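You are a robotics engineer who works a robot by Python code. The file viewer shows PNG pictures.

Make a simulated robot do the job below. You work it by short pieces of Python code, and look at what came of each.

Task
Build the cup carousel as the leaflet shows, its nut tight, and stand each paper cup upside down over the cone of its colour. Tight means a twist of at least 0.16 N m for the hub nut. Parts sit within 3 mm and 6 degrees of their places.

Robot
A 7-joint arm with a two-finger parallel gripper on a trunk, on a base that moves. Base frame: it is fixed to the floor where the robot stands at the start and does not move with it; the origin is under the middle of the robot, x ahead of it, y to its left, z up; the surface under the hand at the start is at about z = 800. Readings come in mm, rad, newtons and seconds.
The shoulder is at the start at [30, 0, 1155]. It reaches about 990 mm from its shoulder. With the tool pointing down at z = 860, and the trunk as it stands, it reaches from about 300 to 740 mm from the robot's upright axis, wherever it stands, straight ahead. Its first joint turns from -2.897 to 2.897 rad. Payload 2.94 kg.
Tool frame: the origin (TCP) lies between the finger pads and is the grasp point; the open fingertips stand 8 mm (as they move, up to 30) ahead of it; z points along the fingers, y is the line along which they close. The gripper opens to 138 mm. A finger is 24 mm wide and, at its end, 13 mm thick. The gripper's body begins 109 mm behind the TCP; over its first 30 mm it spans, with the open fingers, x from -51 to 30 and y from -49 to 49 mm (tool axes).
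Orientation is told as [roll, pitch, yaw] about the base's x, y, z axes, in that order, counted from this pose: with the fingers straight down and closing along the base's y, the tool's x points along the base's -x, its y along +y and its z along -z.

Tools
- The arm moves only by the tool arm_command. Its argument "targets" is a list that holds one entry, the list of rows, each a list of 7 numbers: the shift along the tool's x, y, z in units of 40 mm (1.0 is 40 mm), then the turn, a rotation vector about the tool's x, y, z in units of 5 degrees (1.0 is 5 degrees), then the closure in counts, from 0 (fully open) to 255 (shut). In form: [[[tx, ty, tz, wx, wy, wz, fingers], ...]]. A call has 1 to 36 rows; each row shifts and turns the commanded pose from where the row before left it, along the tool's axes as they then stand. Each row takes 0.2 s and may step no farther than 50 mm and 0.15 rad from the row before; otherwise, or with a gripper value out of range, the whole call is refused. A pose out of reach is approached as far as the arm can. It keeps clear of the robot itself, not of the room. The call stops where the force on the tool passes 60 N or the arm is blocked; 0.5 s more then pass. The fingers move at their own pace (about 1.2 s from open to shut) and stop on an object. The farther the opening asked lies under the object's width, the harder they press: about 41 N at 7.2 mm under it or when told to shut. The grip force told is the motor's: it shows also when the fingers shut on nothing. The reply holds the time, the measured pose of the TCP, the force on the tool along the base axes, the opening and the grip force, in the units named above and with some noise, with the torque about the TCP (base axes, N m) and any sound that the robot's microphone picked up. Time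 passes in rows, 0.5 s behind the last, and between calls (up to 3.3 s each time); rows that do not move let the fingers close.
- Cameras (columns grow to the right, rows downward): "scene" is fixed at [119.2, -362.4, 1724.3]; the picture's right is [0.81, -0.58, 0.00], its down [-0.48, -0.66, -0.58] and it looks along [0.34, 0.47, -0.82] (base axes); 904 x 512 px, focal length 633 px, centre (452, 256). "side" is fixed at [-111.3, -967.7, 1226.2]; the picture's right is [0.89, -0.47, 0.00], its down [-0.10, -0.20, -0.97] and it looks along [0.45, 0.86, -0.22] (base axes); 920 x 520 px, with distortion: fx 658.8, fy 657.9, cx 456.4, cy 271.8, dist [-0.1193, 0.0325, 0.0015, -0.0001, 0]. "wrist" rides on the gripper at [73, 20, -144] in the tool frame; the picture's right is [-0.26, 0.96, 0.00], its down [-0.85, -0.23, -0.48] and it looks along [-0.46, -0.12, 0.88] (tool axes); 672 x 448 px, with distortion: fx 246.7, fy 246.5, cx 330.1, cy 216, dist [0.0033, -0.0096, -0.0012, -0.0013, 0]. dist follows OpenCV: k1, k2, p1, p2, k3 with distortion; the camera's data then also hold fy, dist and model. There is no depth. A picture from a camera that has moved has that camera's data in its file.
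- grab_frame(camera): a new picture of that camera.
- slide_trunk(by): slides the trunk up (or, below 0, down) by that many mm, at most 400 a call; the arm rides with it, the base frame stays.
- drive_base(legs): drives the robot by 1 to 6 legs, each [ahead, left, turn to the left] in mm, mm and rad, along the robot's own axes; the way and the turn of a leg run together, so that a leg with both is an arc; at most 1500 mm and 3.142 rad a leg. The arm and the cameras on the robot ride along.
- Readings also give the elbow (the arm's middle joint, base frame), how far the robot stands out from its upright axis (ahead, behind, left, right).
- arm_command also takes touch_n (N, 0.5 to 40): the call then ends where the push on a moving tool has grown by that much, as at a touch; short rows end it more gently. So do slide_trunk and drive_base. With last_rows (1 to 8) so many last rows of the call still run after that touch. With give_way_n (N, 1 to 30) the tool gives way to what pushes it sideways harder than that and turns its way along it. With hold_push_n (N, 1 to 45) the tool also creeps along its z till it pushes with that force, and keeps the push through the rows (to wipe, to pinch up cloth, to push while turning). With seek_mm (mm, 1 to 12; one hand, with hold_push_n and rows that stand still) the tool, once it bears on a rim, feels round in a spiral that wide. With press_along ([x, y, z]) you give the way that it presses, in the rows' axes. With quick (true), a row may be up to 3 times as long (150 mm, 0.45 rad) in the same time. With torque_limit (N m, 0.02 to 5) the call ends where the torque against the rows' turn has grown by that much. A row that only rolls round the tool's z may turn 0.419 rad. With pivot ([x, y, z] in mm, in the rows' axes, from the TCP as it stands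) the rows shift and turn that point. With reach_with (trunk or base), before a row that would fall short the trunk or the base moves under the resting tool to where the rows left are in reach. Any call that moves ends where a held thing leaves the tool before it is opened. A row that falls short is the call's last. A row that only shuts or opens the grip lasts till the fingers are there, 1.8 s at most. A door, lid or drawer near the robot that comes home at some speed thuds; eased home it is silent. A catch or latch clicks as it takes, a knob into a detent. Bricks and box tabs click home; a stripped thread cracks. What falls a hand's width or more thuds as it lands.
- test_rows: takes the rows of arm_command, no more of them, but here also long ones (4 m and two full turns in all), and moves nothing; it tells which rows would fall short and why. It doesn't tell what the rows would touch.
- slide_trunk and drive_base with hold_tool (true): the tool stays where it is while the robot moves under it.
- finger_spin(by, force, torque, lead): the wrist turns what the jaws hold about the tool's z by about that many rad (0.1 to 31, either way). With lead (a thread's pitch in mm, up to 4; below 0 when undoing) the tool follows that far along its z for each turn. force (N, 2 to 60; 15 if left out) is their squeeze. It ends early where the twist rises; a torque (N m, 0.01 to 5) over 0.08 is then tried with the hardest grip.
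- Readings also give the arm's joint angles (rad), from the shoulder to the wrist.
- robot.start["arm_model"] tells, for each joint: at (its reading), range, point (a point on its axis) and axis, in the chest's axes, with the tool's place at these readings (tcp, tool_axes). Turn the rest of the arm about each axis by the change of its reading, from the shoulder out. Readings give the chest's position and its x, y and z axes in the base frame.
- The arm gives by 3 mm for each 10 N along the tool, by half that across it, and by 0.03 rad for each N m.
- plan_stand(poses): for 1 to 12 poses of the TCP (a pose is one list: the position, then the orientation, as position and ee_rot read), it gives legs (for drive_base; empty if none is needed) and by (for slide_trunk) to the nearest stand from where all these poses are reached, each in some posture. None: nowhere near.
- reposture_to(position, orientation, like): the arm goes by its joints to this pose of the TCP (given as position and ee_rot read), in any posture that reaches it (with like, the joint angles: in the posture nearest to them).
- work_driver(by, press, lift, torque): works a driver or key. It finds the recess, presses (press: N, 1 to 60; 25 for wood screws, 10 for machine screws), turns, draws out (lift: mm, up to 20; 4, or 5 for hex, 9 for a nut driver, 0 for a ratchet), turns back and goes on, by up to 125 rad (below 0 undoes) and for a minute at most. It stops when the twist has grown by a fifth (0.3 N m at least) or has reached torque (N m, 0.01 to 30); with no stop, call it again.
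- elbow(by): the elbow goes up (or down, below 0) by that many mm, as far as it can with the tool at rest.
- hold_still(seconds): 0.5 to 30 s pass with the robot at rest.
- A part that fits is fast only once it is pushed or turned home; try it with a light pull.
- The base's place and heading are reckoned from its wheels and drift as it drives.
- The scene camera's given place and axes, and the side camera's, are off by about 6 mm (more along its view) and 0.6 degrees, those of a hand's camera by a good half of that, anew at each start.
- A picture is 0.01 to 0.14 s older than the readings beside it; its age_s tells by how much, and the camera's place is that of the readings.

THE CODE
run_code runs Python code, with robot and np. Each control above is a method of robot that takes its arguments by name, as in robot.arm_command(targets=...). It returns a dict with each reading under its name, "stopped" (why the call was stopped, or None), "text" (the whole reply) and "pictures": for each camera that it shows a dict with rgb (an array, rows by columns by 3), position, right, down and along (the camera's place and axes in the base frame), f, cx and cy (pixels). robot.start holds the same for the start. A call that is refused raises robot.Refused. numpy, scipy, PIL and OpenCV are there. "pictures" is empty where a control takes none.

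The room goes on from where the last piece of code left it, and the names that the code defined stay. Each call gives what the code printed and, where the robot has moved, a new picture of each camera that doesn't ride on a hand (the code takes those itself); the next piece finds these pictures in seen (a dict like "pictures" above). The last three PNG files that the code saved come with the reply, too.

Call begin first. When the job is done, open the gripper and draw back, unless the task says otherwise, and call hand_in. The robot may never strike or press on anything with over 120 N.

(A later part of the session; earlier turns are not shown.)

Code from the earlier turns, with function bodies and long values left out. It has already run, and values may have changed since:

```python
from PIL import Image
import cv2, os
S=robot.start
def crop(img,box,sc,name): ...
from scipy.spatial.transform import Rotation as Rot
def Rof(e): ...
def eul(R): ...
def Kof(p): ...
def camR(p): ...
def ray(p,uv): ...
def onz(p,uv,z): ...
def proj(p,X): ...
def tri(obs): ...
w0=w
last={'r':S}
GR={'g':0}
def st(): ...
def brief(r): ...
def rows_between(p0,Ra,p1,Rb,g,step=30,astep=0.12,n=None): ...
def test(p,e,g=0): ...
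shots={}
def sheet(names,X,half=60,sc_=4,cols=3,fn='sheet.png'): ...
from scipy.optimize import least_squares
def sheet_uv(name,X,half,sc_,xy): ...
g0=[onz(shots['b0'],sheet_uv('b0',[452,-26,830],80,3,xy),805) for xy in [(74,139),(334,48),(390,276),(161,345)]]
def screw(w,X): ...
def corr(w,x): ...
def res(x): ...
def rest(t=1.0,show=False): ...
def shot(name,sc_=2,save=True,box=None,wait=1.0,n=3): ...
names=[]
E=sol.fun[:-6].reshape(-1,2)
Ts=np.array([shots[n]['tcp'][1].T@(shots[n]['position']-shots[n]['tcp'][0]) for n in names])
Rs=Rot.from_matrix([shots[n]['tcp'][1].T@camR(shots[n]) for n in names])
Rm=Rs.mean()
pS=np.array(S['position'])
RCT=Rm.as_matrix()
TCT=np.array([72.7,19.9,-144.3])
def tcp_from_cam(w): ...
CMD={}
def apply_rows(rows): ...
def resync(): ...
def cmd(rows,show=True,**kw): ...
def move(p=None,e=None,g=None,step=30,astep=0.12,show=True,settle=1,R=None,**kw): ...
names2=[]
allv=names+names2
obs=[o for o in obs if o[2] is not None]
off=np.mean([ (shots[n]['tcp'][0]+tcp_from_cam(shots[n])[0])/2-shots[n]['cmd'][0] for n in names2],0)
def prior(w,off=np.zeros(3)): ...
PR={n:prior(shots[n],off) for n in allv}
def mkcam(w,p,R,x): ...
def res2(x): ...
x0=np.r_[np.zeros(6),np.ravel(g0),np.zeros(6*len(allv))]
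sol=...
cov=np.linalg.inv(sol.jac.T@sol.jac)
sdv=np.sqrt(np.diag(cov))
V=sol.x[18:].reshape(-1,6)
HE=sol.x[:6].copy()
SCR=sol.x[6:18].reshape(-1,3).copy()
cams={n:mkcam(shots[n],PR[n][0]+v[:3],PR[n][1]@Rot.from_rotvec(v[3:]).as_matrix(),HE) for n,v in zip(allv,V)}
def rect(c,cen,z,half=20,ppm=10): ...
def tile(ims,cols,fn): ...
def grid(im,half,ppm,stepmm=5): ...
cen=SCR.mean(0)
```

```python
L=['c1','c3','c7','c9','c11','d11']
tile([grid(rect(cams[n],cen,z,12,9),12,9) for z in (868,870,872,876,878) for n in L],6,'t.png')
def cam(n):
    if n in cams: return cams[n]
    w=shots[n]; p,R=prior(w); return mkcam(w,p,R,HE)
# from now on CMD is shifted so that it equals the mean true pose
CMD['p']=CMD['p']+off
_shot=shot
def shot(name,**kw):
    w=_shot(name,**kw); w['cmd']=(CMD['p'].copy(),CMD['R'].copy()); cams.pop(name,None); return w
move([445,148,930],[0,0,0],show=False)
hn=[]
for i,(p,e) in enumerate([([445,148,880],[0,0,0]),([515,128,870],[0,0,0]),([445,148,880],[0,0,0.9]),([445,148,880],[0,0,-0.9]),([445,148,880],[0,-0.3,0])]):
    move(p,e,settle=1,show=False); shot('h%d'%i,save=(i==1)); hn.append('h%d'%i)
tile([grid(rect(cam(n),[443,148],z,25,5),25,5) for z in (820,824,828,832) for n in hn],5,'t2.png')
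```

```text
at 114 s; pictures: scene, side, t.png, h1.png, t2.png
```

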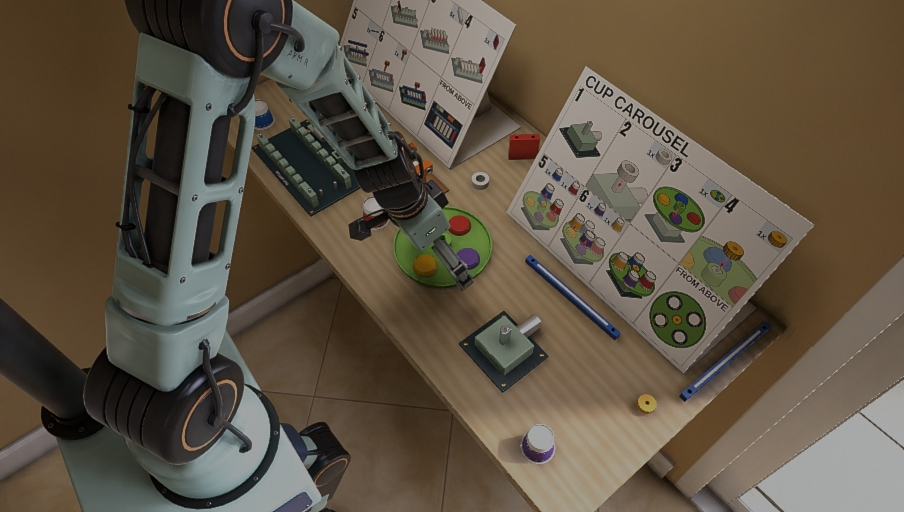

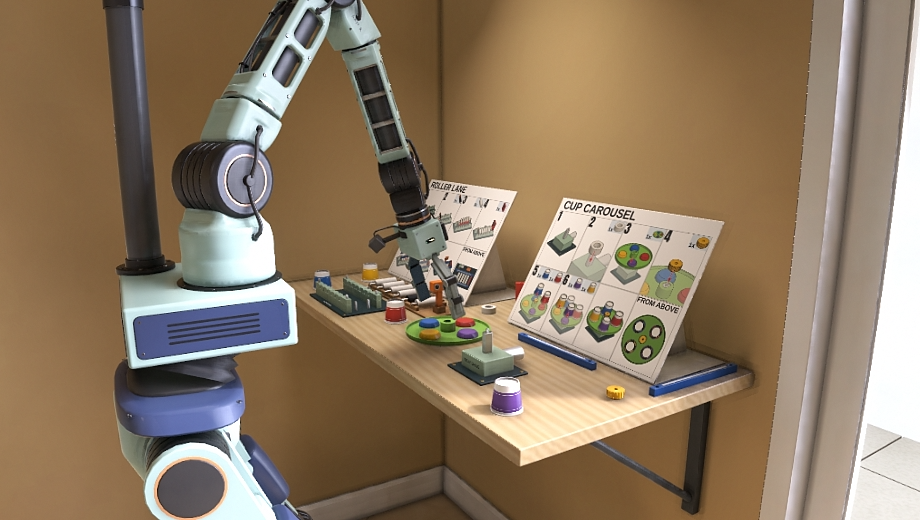

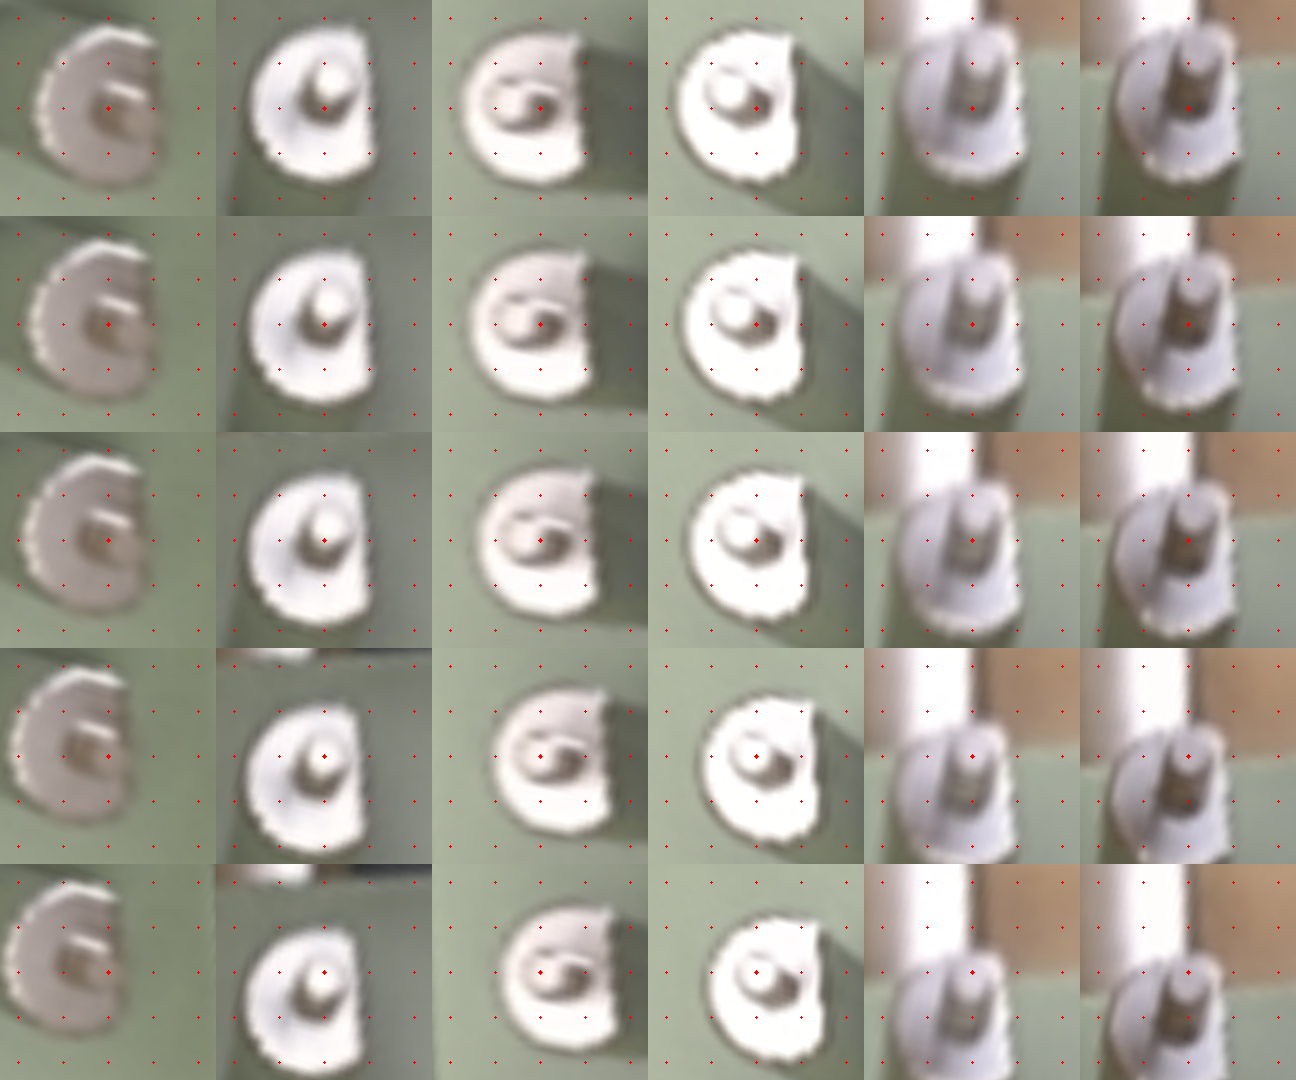

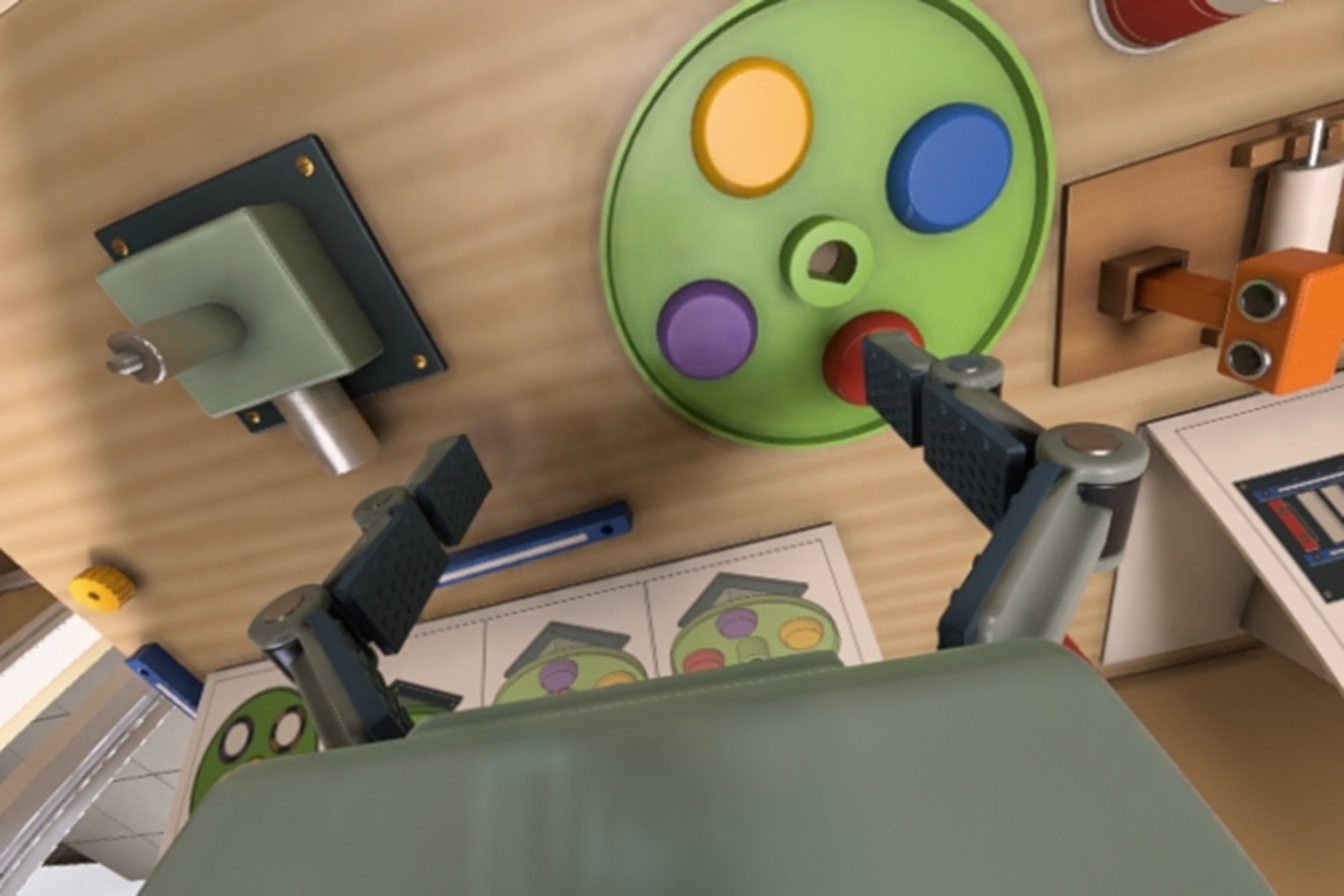

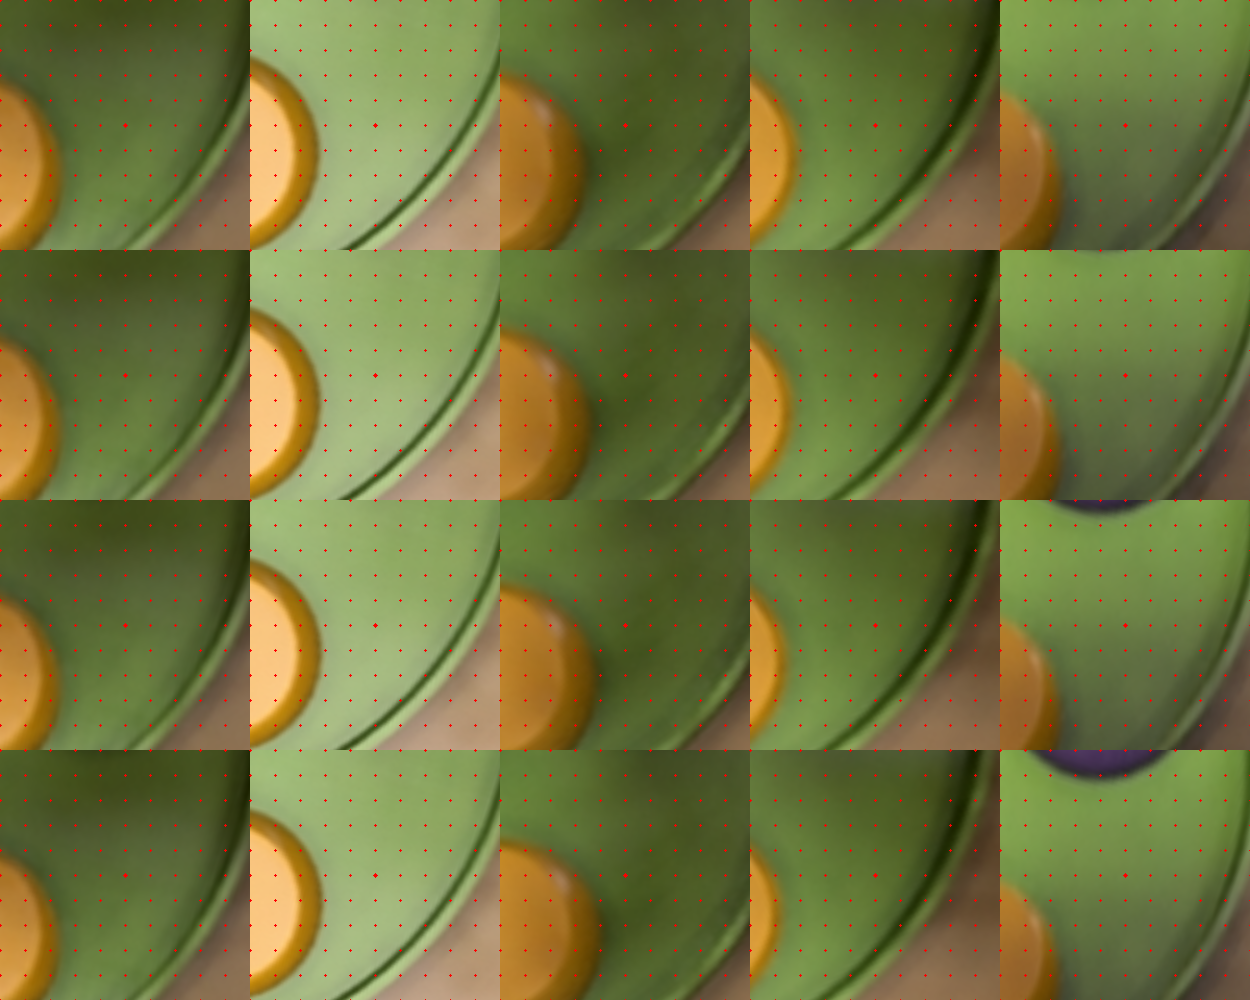

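```python
print(last['r']['text'])
X=onz(cam('h1'),(416,130),825); print(X)
tile([grid(rect(cam(n),X.round(),z,25,5),25,5) for z in (816,820,824,828) for n in hn],5,'t2.png')
a=S['pictures']['scene']['rgb']; b=seen['scene']['rgb']
tile([a,b,np.clip(np.abs(a.astype(int)-b)*3,0,255).astype(np.uint8)],1,'t.png')
shot('h0x',wait=0); crop(shots['h0']['rgb'],(0,0,672,448),2,'h0.png')
```

```text
t: 114.5
position: [444.1, 149.2, 878.3]
ee_rot: [-0.003, -0.296, 0.002]
wrist_force: [-0.4, 0.1, 0.2]
mean force: [0.03, 0.05, -0.28]
ft_torque: [-0.01, -0.01, -0.01]
opening: 137.9
finger_force: 0.0
joint angles: [-0.476, 0.511, -0.065, 2.251, -0.693, 0.143, 1.1]
elbow: [214.8, 92.1, 1455.9]
trunk travel left (down, up): [-375.0, 79.0]
robot x, y, heading: [-1.2, -1.0, 0.004]
stands out: [458.0, 283.0, 283.0, 283.0]
chest position: [1.2, -1.2, 1155.1]
chest axes: [[1.0, 0.0, 0.0], [0.0, 1.0, 0.0], [0.0, 0.0, 1.0]]
[485.42 201.22 825.  ]
at 114 s; pictures: t.png, h0x.png, h0.png
```

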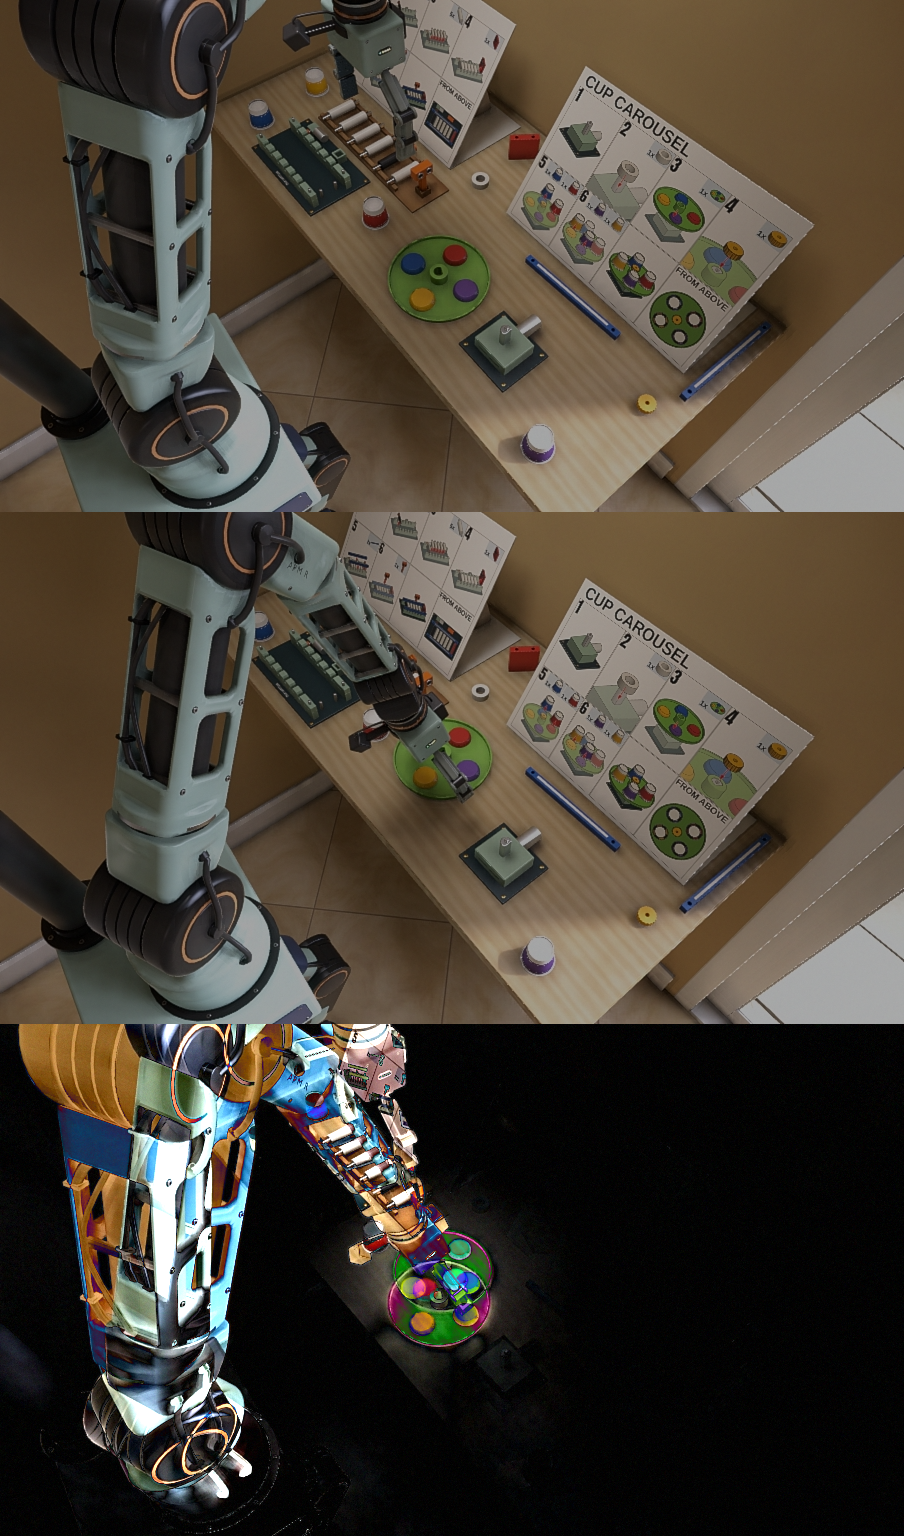

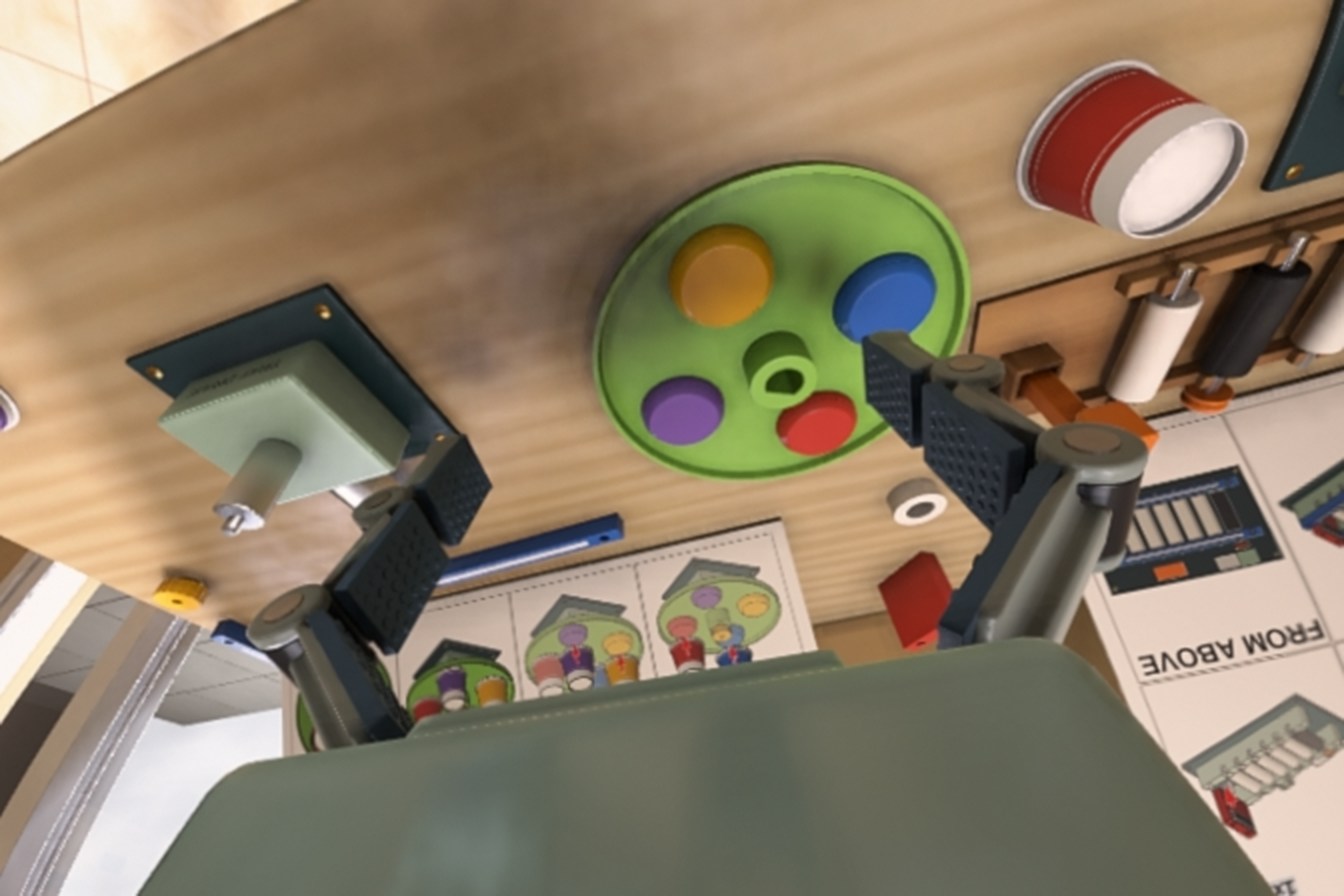

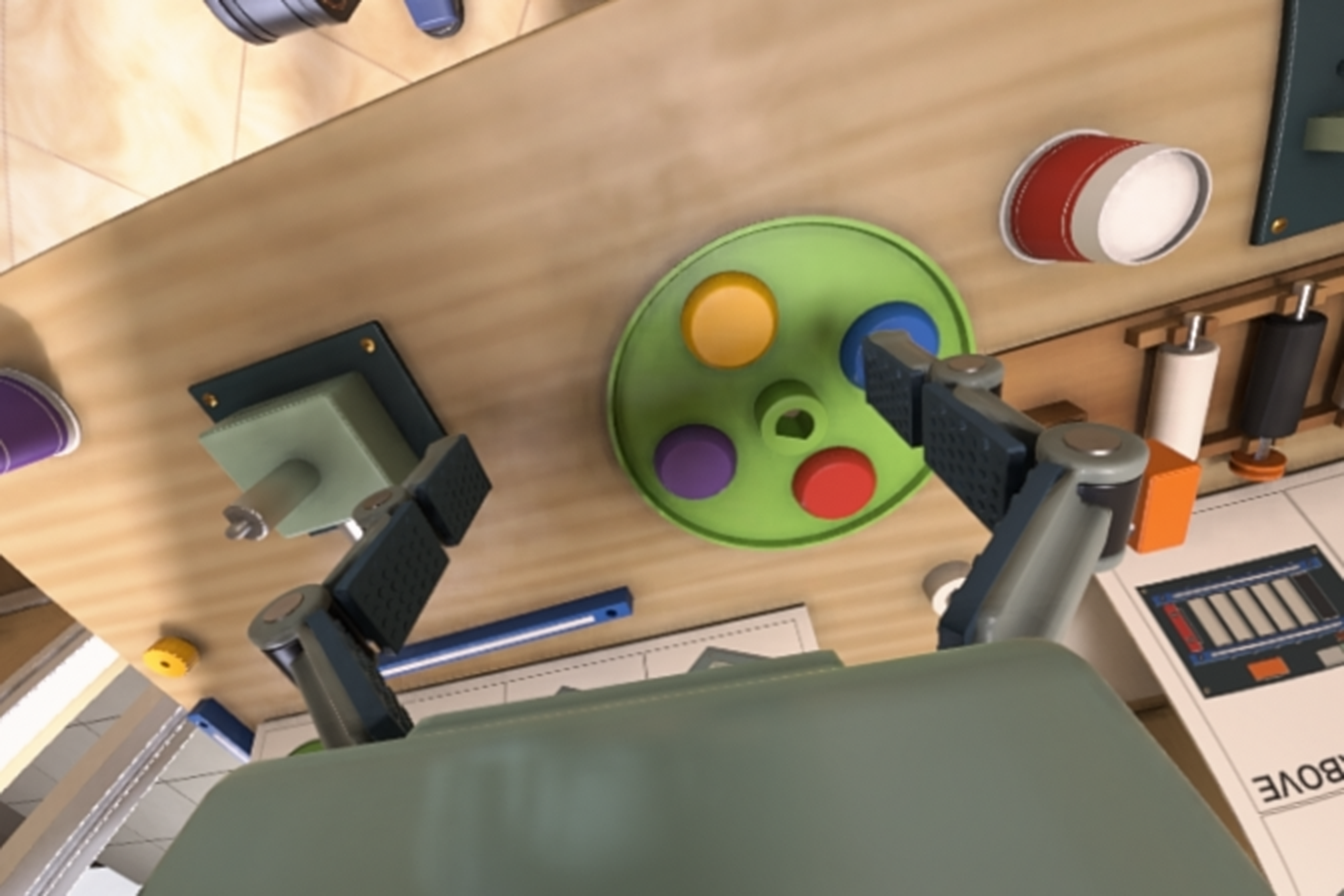

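```python
tile([grid(rect(cam(n),[485,201],z,25,5),25,5) for z in (816,820,824,828) for n in hn],5,'t2.png')
move([480,180,960],[0,0,0],show=False)
move([570,270,940],[0,0,0],show=False); shot('r0')
move([600,255,900],[0,0.0,0],g=0,show=False); shot('r1',save=False)
move([570,240,900],[0,0.0,0.9],g=0,show=False); shot('r2')
brief(last['r'])
```

```text
t 123.3 pos [571.5, 240.0, 898.1] rot [-0.002, 0.002, 0.899] F [0.1, 0.5, -0.4] T [-0.01, 0.01, -0.01] open 137.9 ff 0.1 stop None
at 123 s; pictures: scene, side, t2.png, r0.png, r2.png
```

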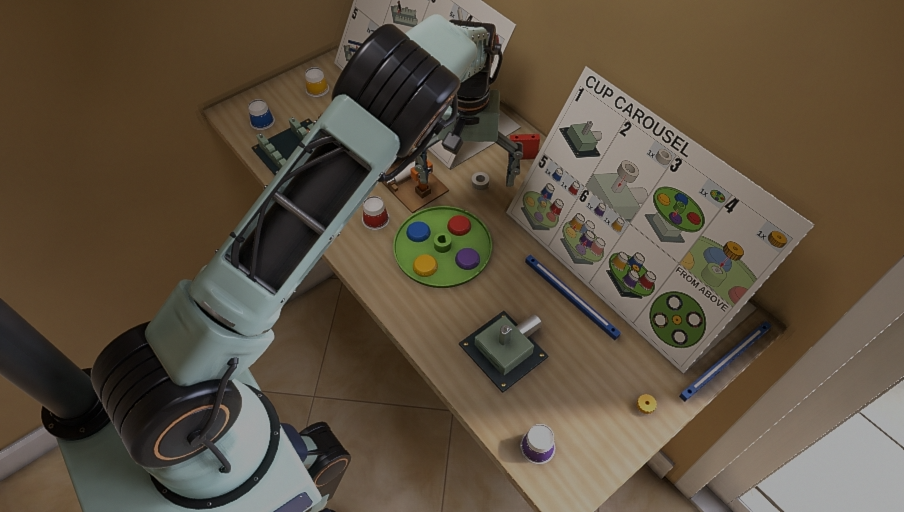

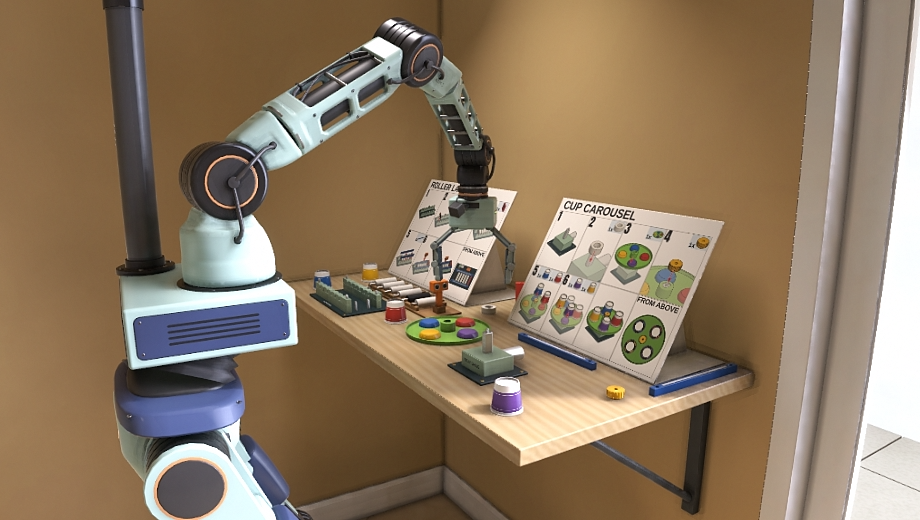

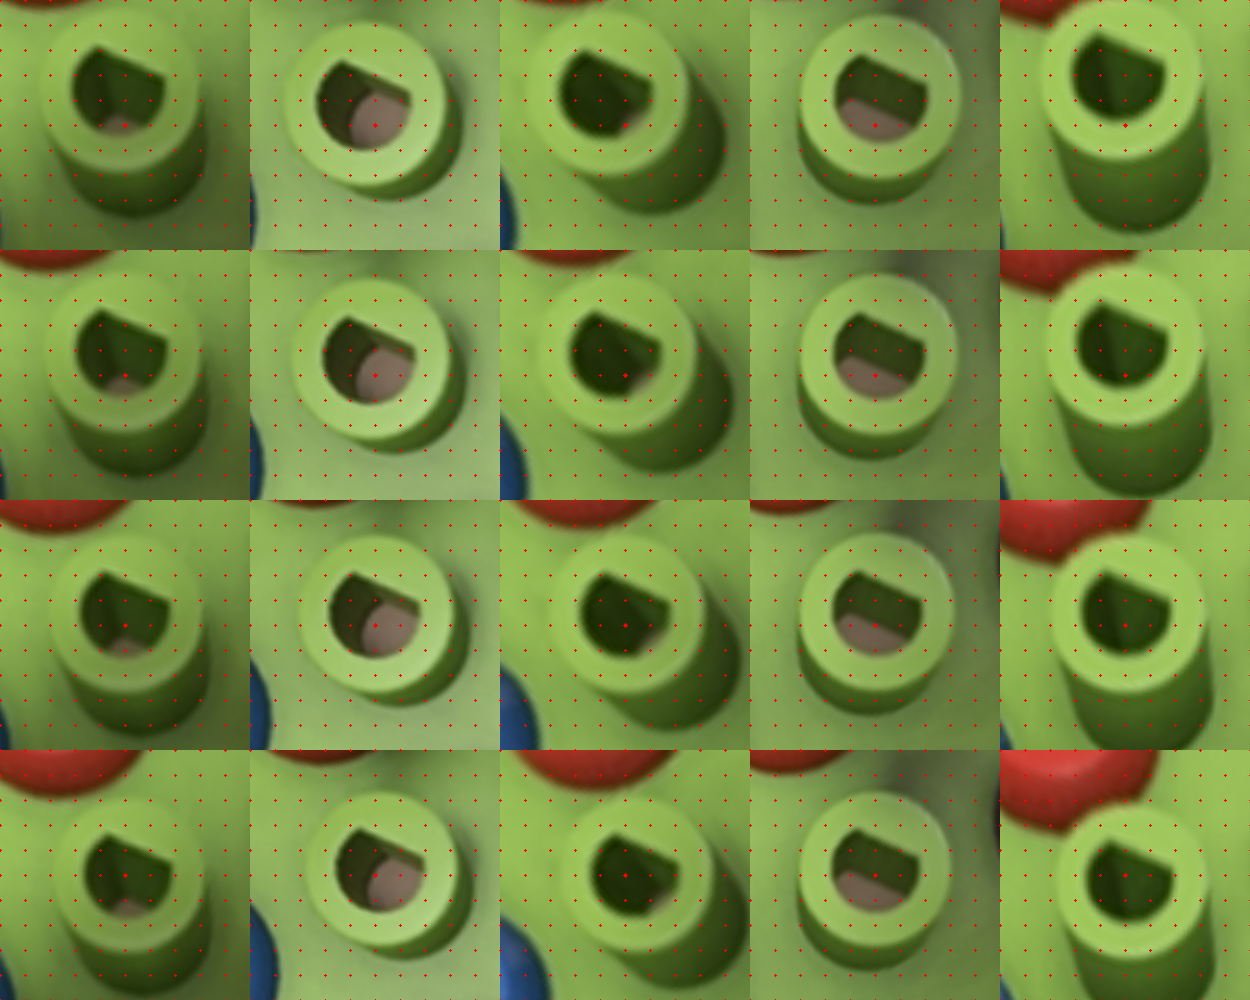

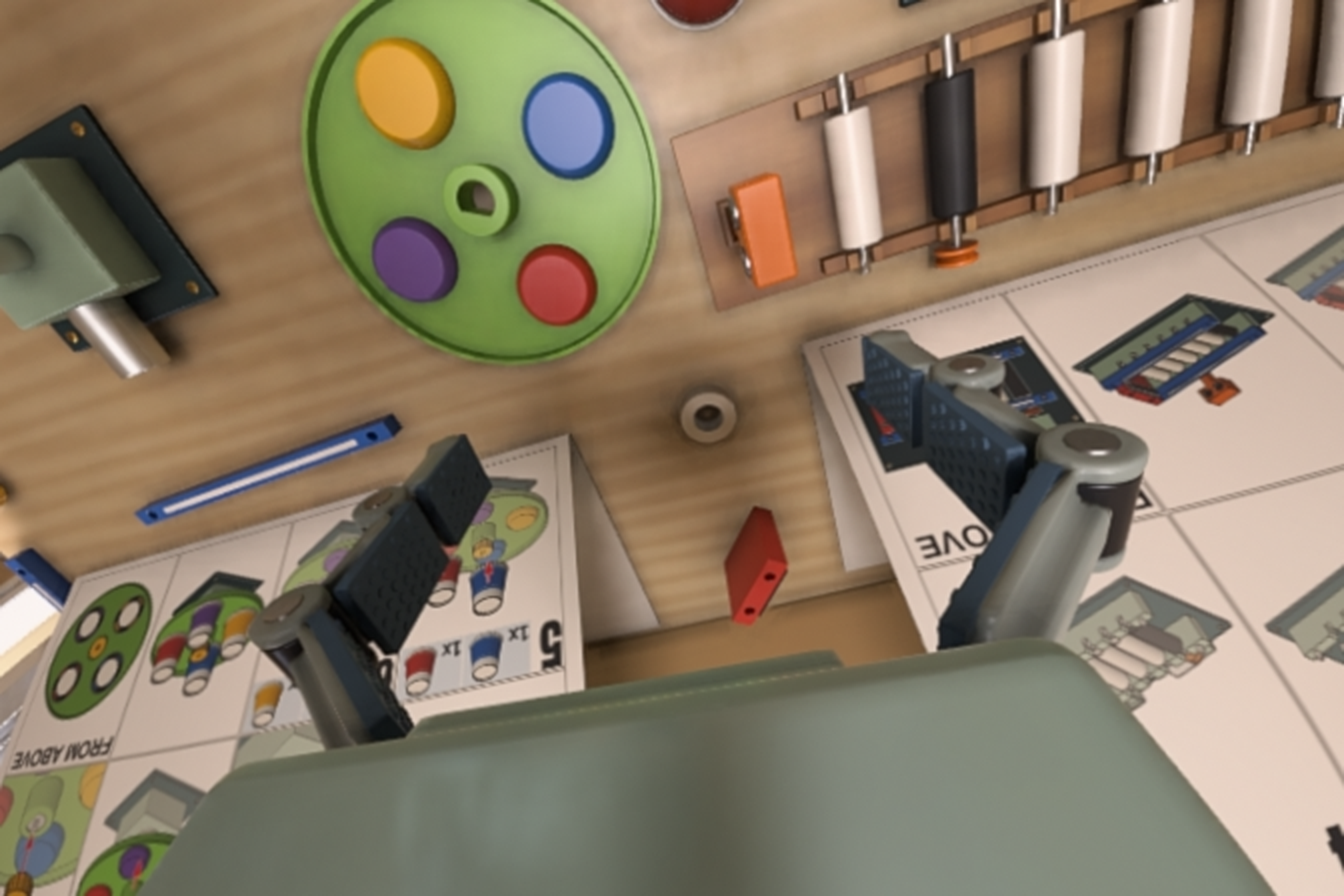

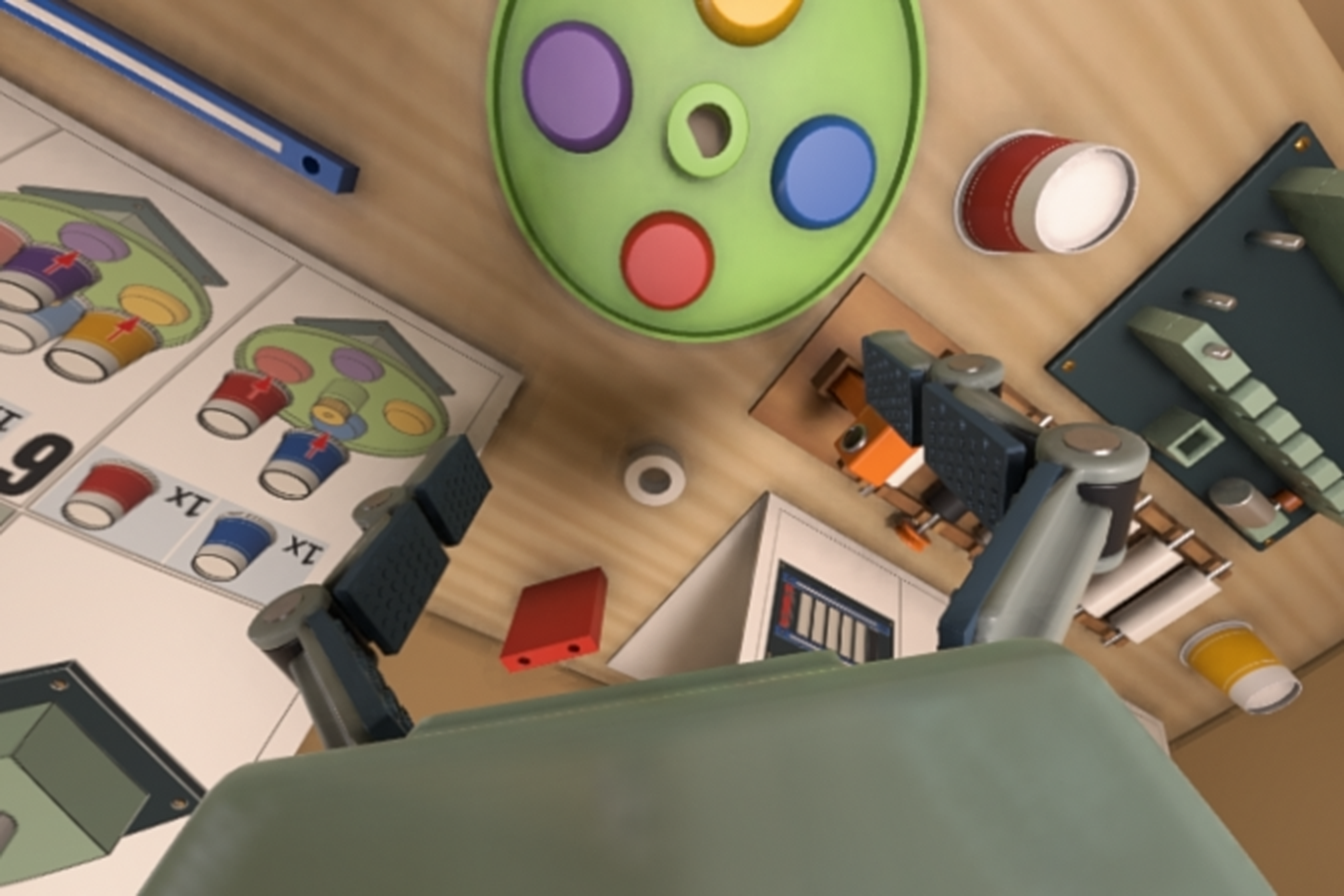

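```python
X,e=tri([(cam('r0'),(354,209)),(cam('r2'),(327.3,240))]); print(X,e)
rn=['r0','r1','r2','h0x']
tile([grid(rect(cam(n),X.round(),z,25,5),25,5) for z in (806,809,812,815) for n in rn],4,'t2.png')
print('roller leaflet corner',tri([(cam('r0'),(401,172)),(cam('r2'),(384,245.5))]))
print('cup leaflet corner',tri([(cam('r0'),(285,217.5)),(cam('r2'),(262,187))]))
print('red block',tri([(cam('r0'),(384,288)),(cam('r2'),(286.5,324))]),tri([(cam('r0'),(374,305)),(cam('r2'),(262,330))]))
print('tower',tri([(cam('r0'),(389,87)),(cam('h0x'),(577,212))]))
crop(shots['r1']['rgb'],(0,0,672,448),2,'r1.png')
a=S['pictures']['scene']['rgb']; b=seen['scene']['rgb']
crop(np.vstack([a[120:240,360:560],b[120:240,360:560]]),(0,0,200,240),4,'t.png')
```

```text
[635.85 284.18 813.54] [0.04, 0.04]
roller leaflet corner (array([608.13, 348.53, 800.98]), [0.05, 0.05])
cup leaflet corner (array([630.62, 193.71, 801.43]), [0.87, 0.87])
red block (array([732.38, 298.51, 856.64]), [0.22, 0.22]) (array([758.57, 281.26, 856.82]), [0.1, 0.1])
tower (array([509.57, 333.58, 873.06]), [0.36, 0.36])
at 123 s; pictures: t2.png, r1.png, t.png
```

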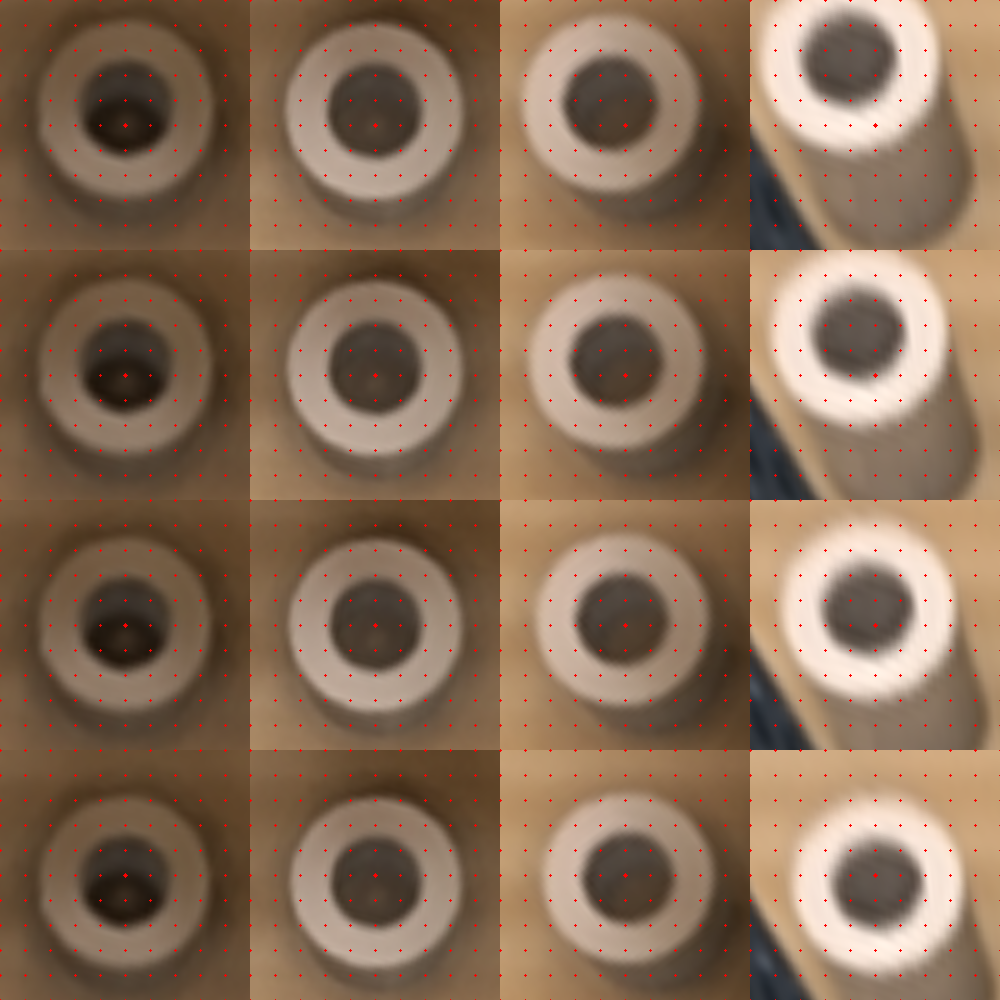

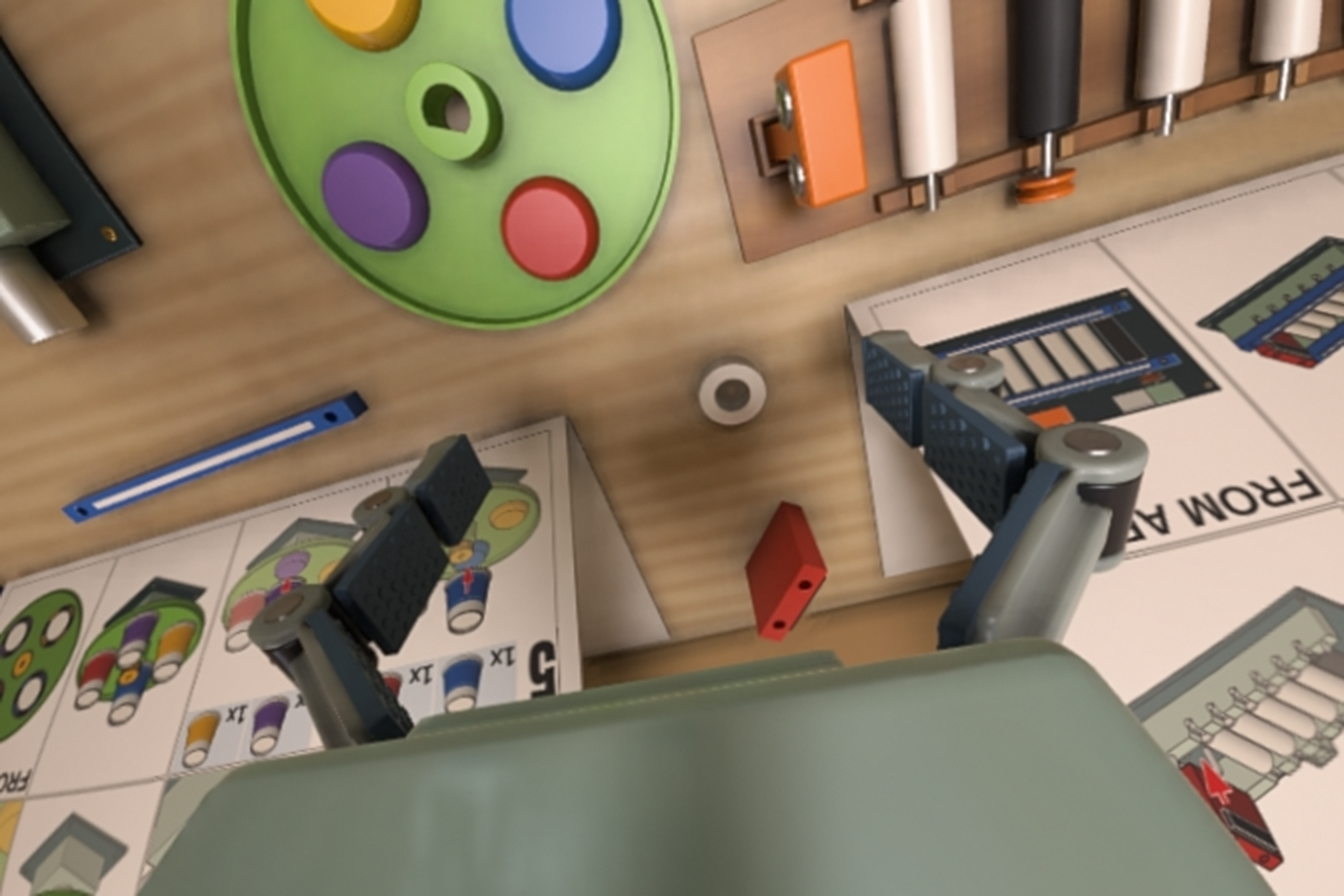

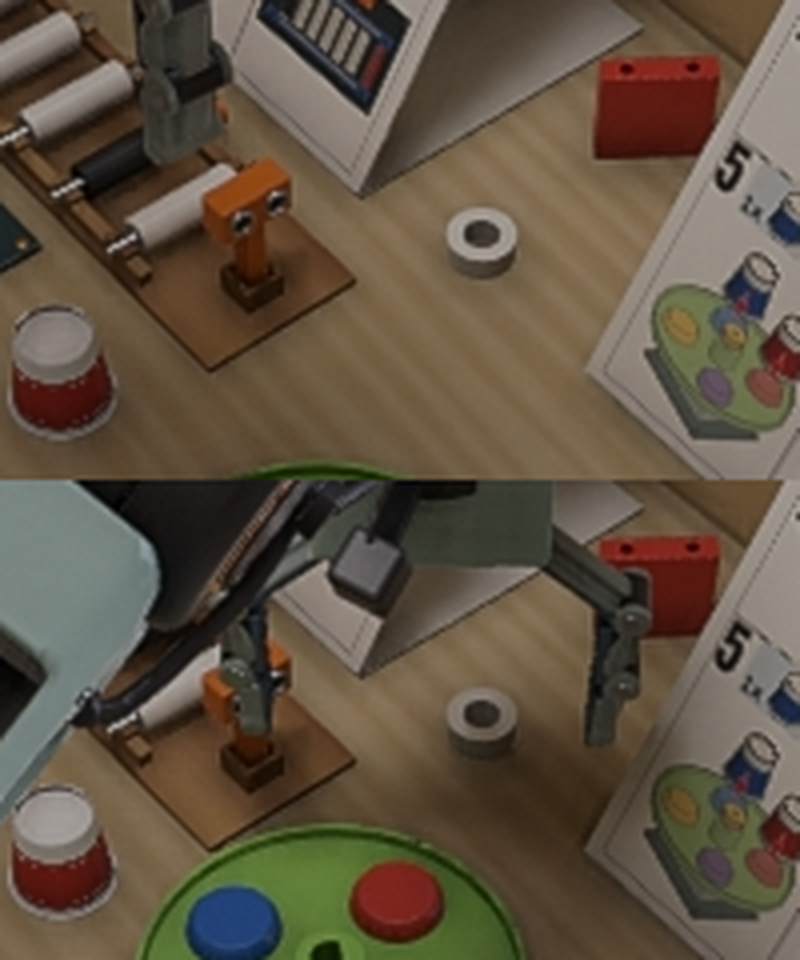

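```python
move([540,200,930],[0,0,0],show=False)
move([430,85,900],[0,0,0],show=False)
tab=[]
for g in (60,120,150,170,190,210,255):
    GR['g']=g; r=cmd([[0,0,0,0,0,0,g]]*3,show=False); tab.append((g,r['opening'],r['finger_force']))
    if g in (190,255): shot('f%d'%g,wait=0.5,sc_=4,box=(230,150,430,350))
print(tab)
move([400,85,845],[0,0,0],g=190,show=True)
r=move([400,85,818],step=3,touch_n=3,settle=0)
print(r['text'])
r=rest(1,True)
```

```text
[(60, 106.1, 0.0), (120, 72.6, 0.1), (150, 56.6, 0.3), (170, 46.2, 0.1), (190, 35.0, 0.1), (210, 23.7, 0.0), (255, 0.0, 31.9)]
t 136.7 pos [399.4, 84.4, 845.1] rot [-0.002, -0.003, -0.001] F [-0.3, -0.3, -0.6] T [-0.03, 0.0, 0.01] open 34.6 ff 0.1 stop None
t 138.7 pos [400.1, 85.5, 830.2] rot [-0.002, -0.003, -0.001] F [-0.2, 1.0, 1.0] T [0.0, 0.07, 0.03] open 34.6 ff 0.0 stop stopped in row 7: the force on the tool changed by as much as was asked; the commanded pose now lies on the row's line, as far along as the tool got
resynced [400.13  83.66 828.74] [-0.  0. -0.]
t: 138.7
position: [400.1, 85.5, 830.2]
ee_rot: [-0.002, -0.003, -0.001]
wrist_force: [-0.2, 1.0, 1.0]
ft_torque: [0.0, 0.07, 0.03]
opening: 34.6
finger_force: 0.0
joint angles: [-0.012, 0.648, 0.241, 2.201, -0.454, 0.34, 0.637]
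elbow: [270.1, 12.9, 1424.5]
joints allow a turn about the tool's z of: [3.84, -4.363]
trunk travel left (down, up): [-375.0, 79.0]
robot x, y, heading: [-1.2, -1.0, 0.004]
stands out: [452.0, 283.0, 283.0, 283.0]
chest position: [1.3, 0.4, 1154.0]
chest axes: [[1.0, 0.0, 0.0], [0.0, 1.0, 0.0], [0.0, 0.0, 1.0]]
stopped in row 7: the force on the tool changed by as much as was asked; the commanded pose now lies on the row's line, as far along as the tool got
t 140.2 pos [400.0, 85.4, 830.2] rot [-0.002, -0.001, -0.001] F [0.0, 0.0, 0.8] T [-0.03, -0.02, 0.01] open 34.6 ff 0.3 stop None
at 140 s; pictures: scene, side, f190.png, f255.png
```

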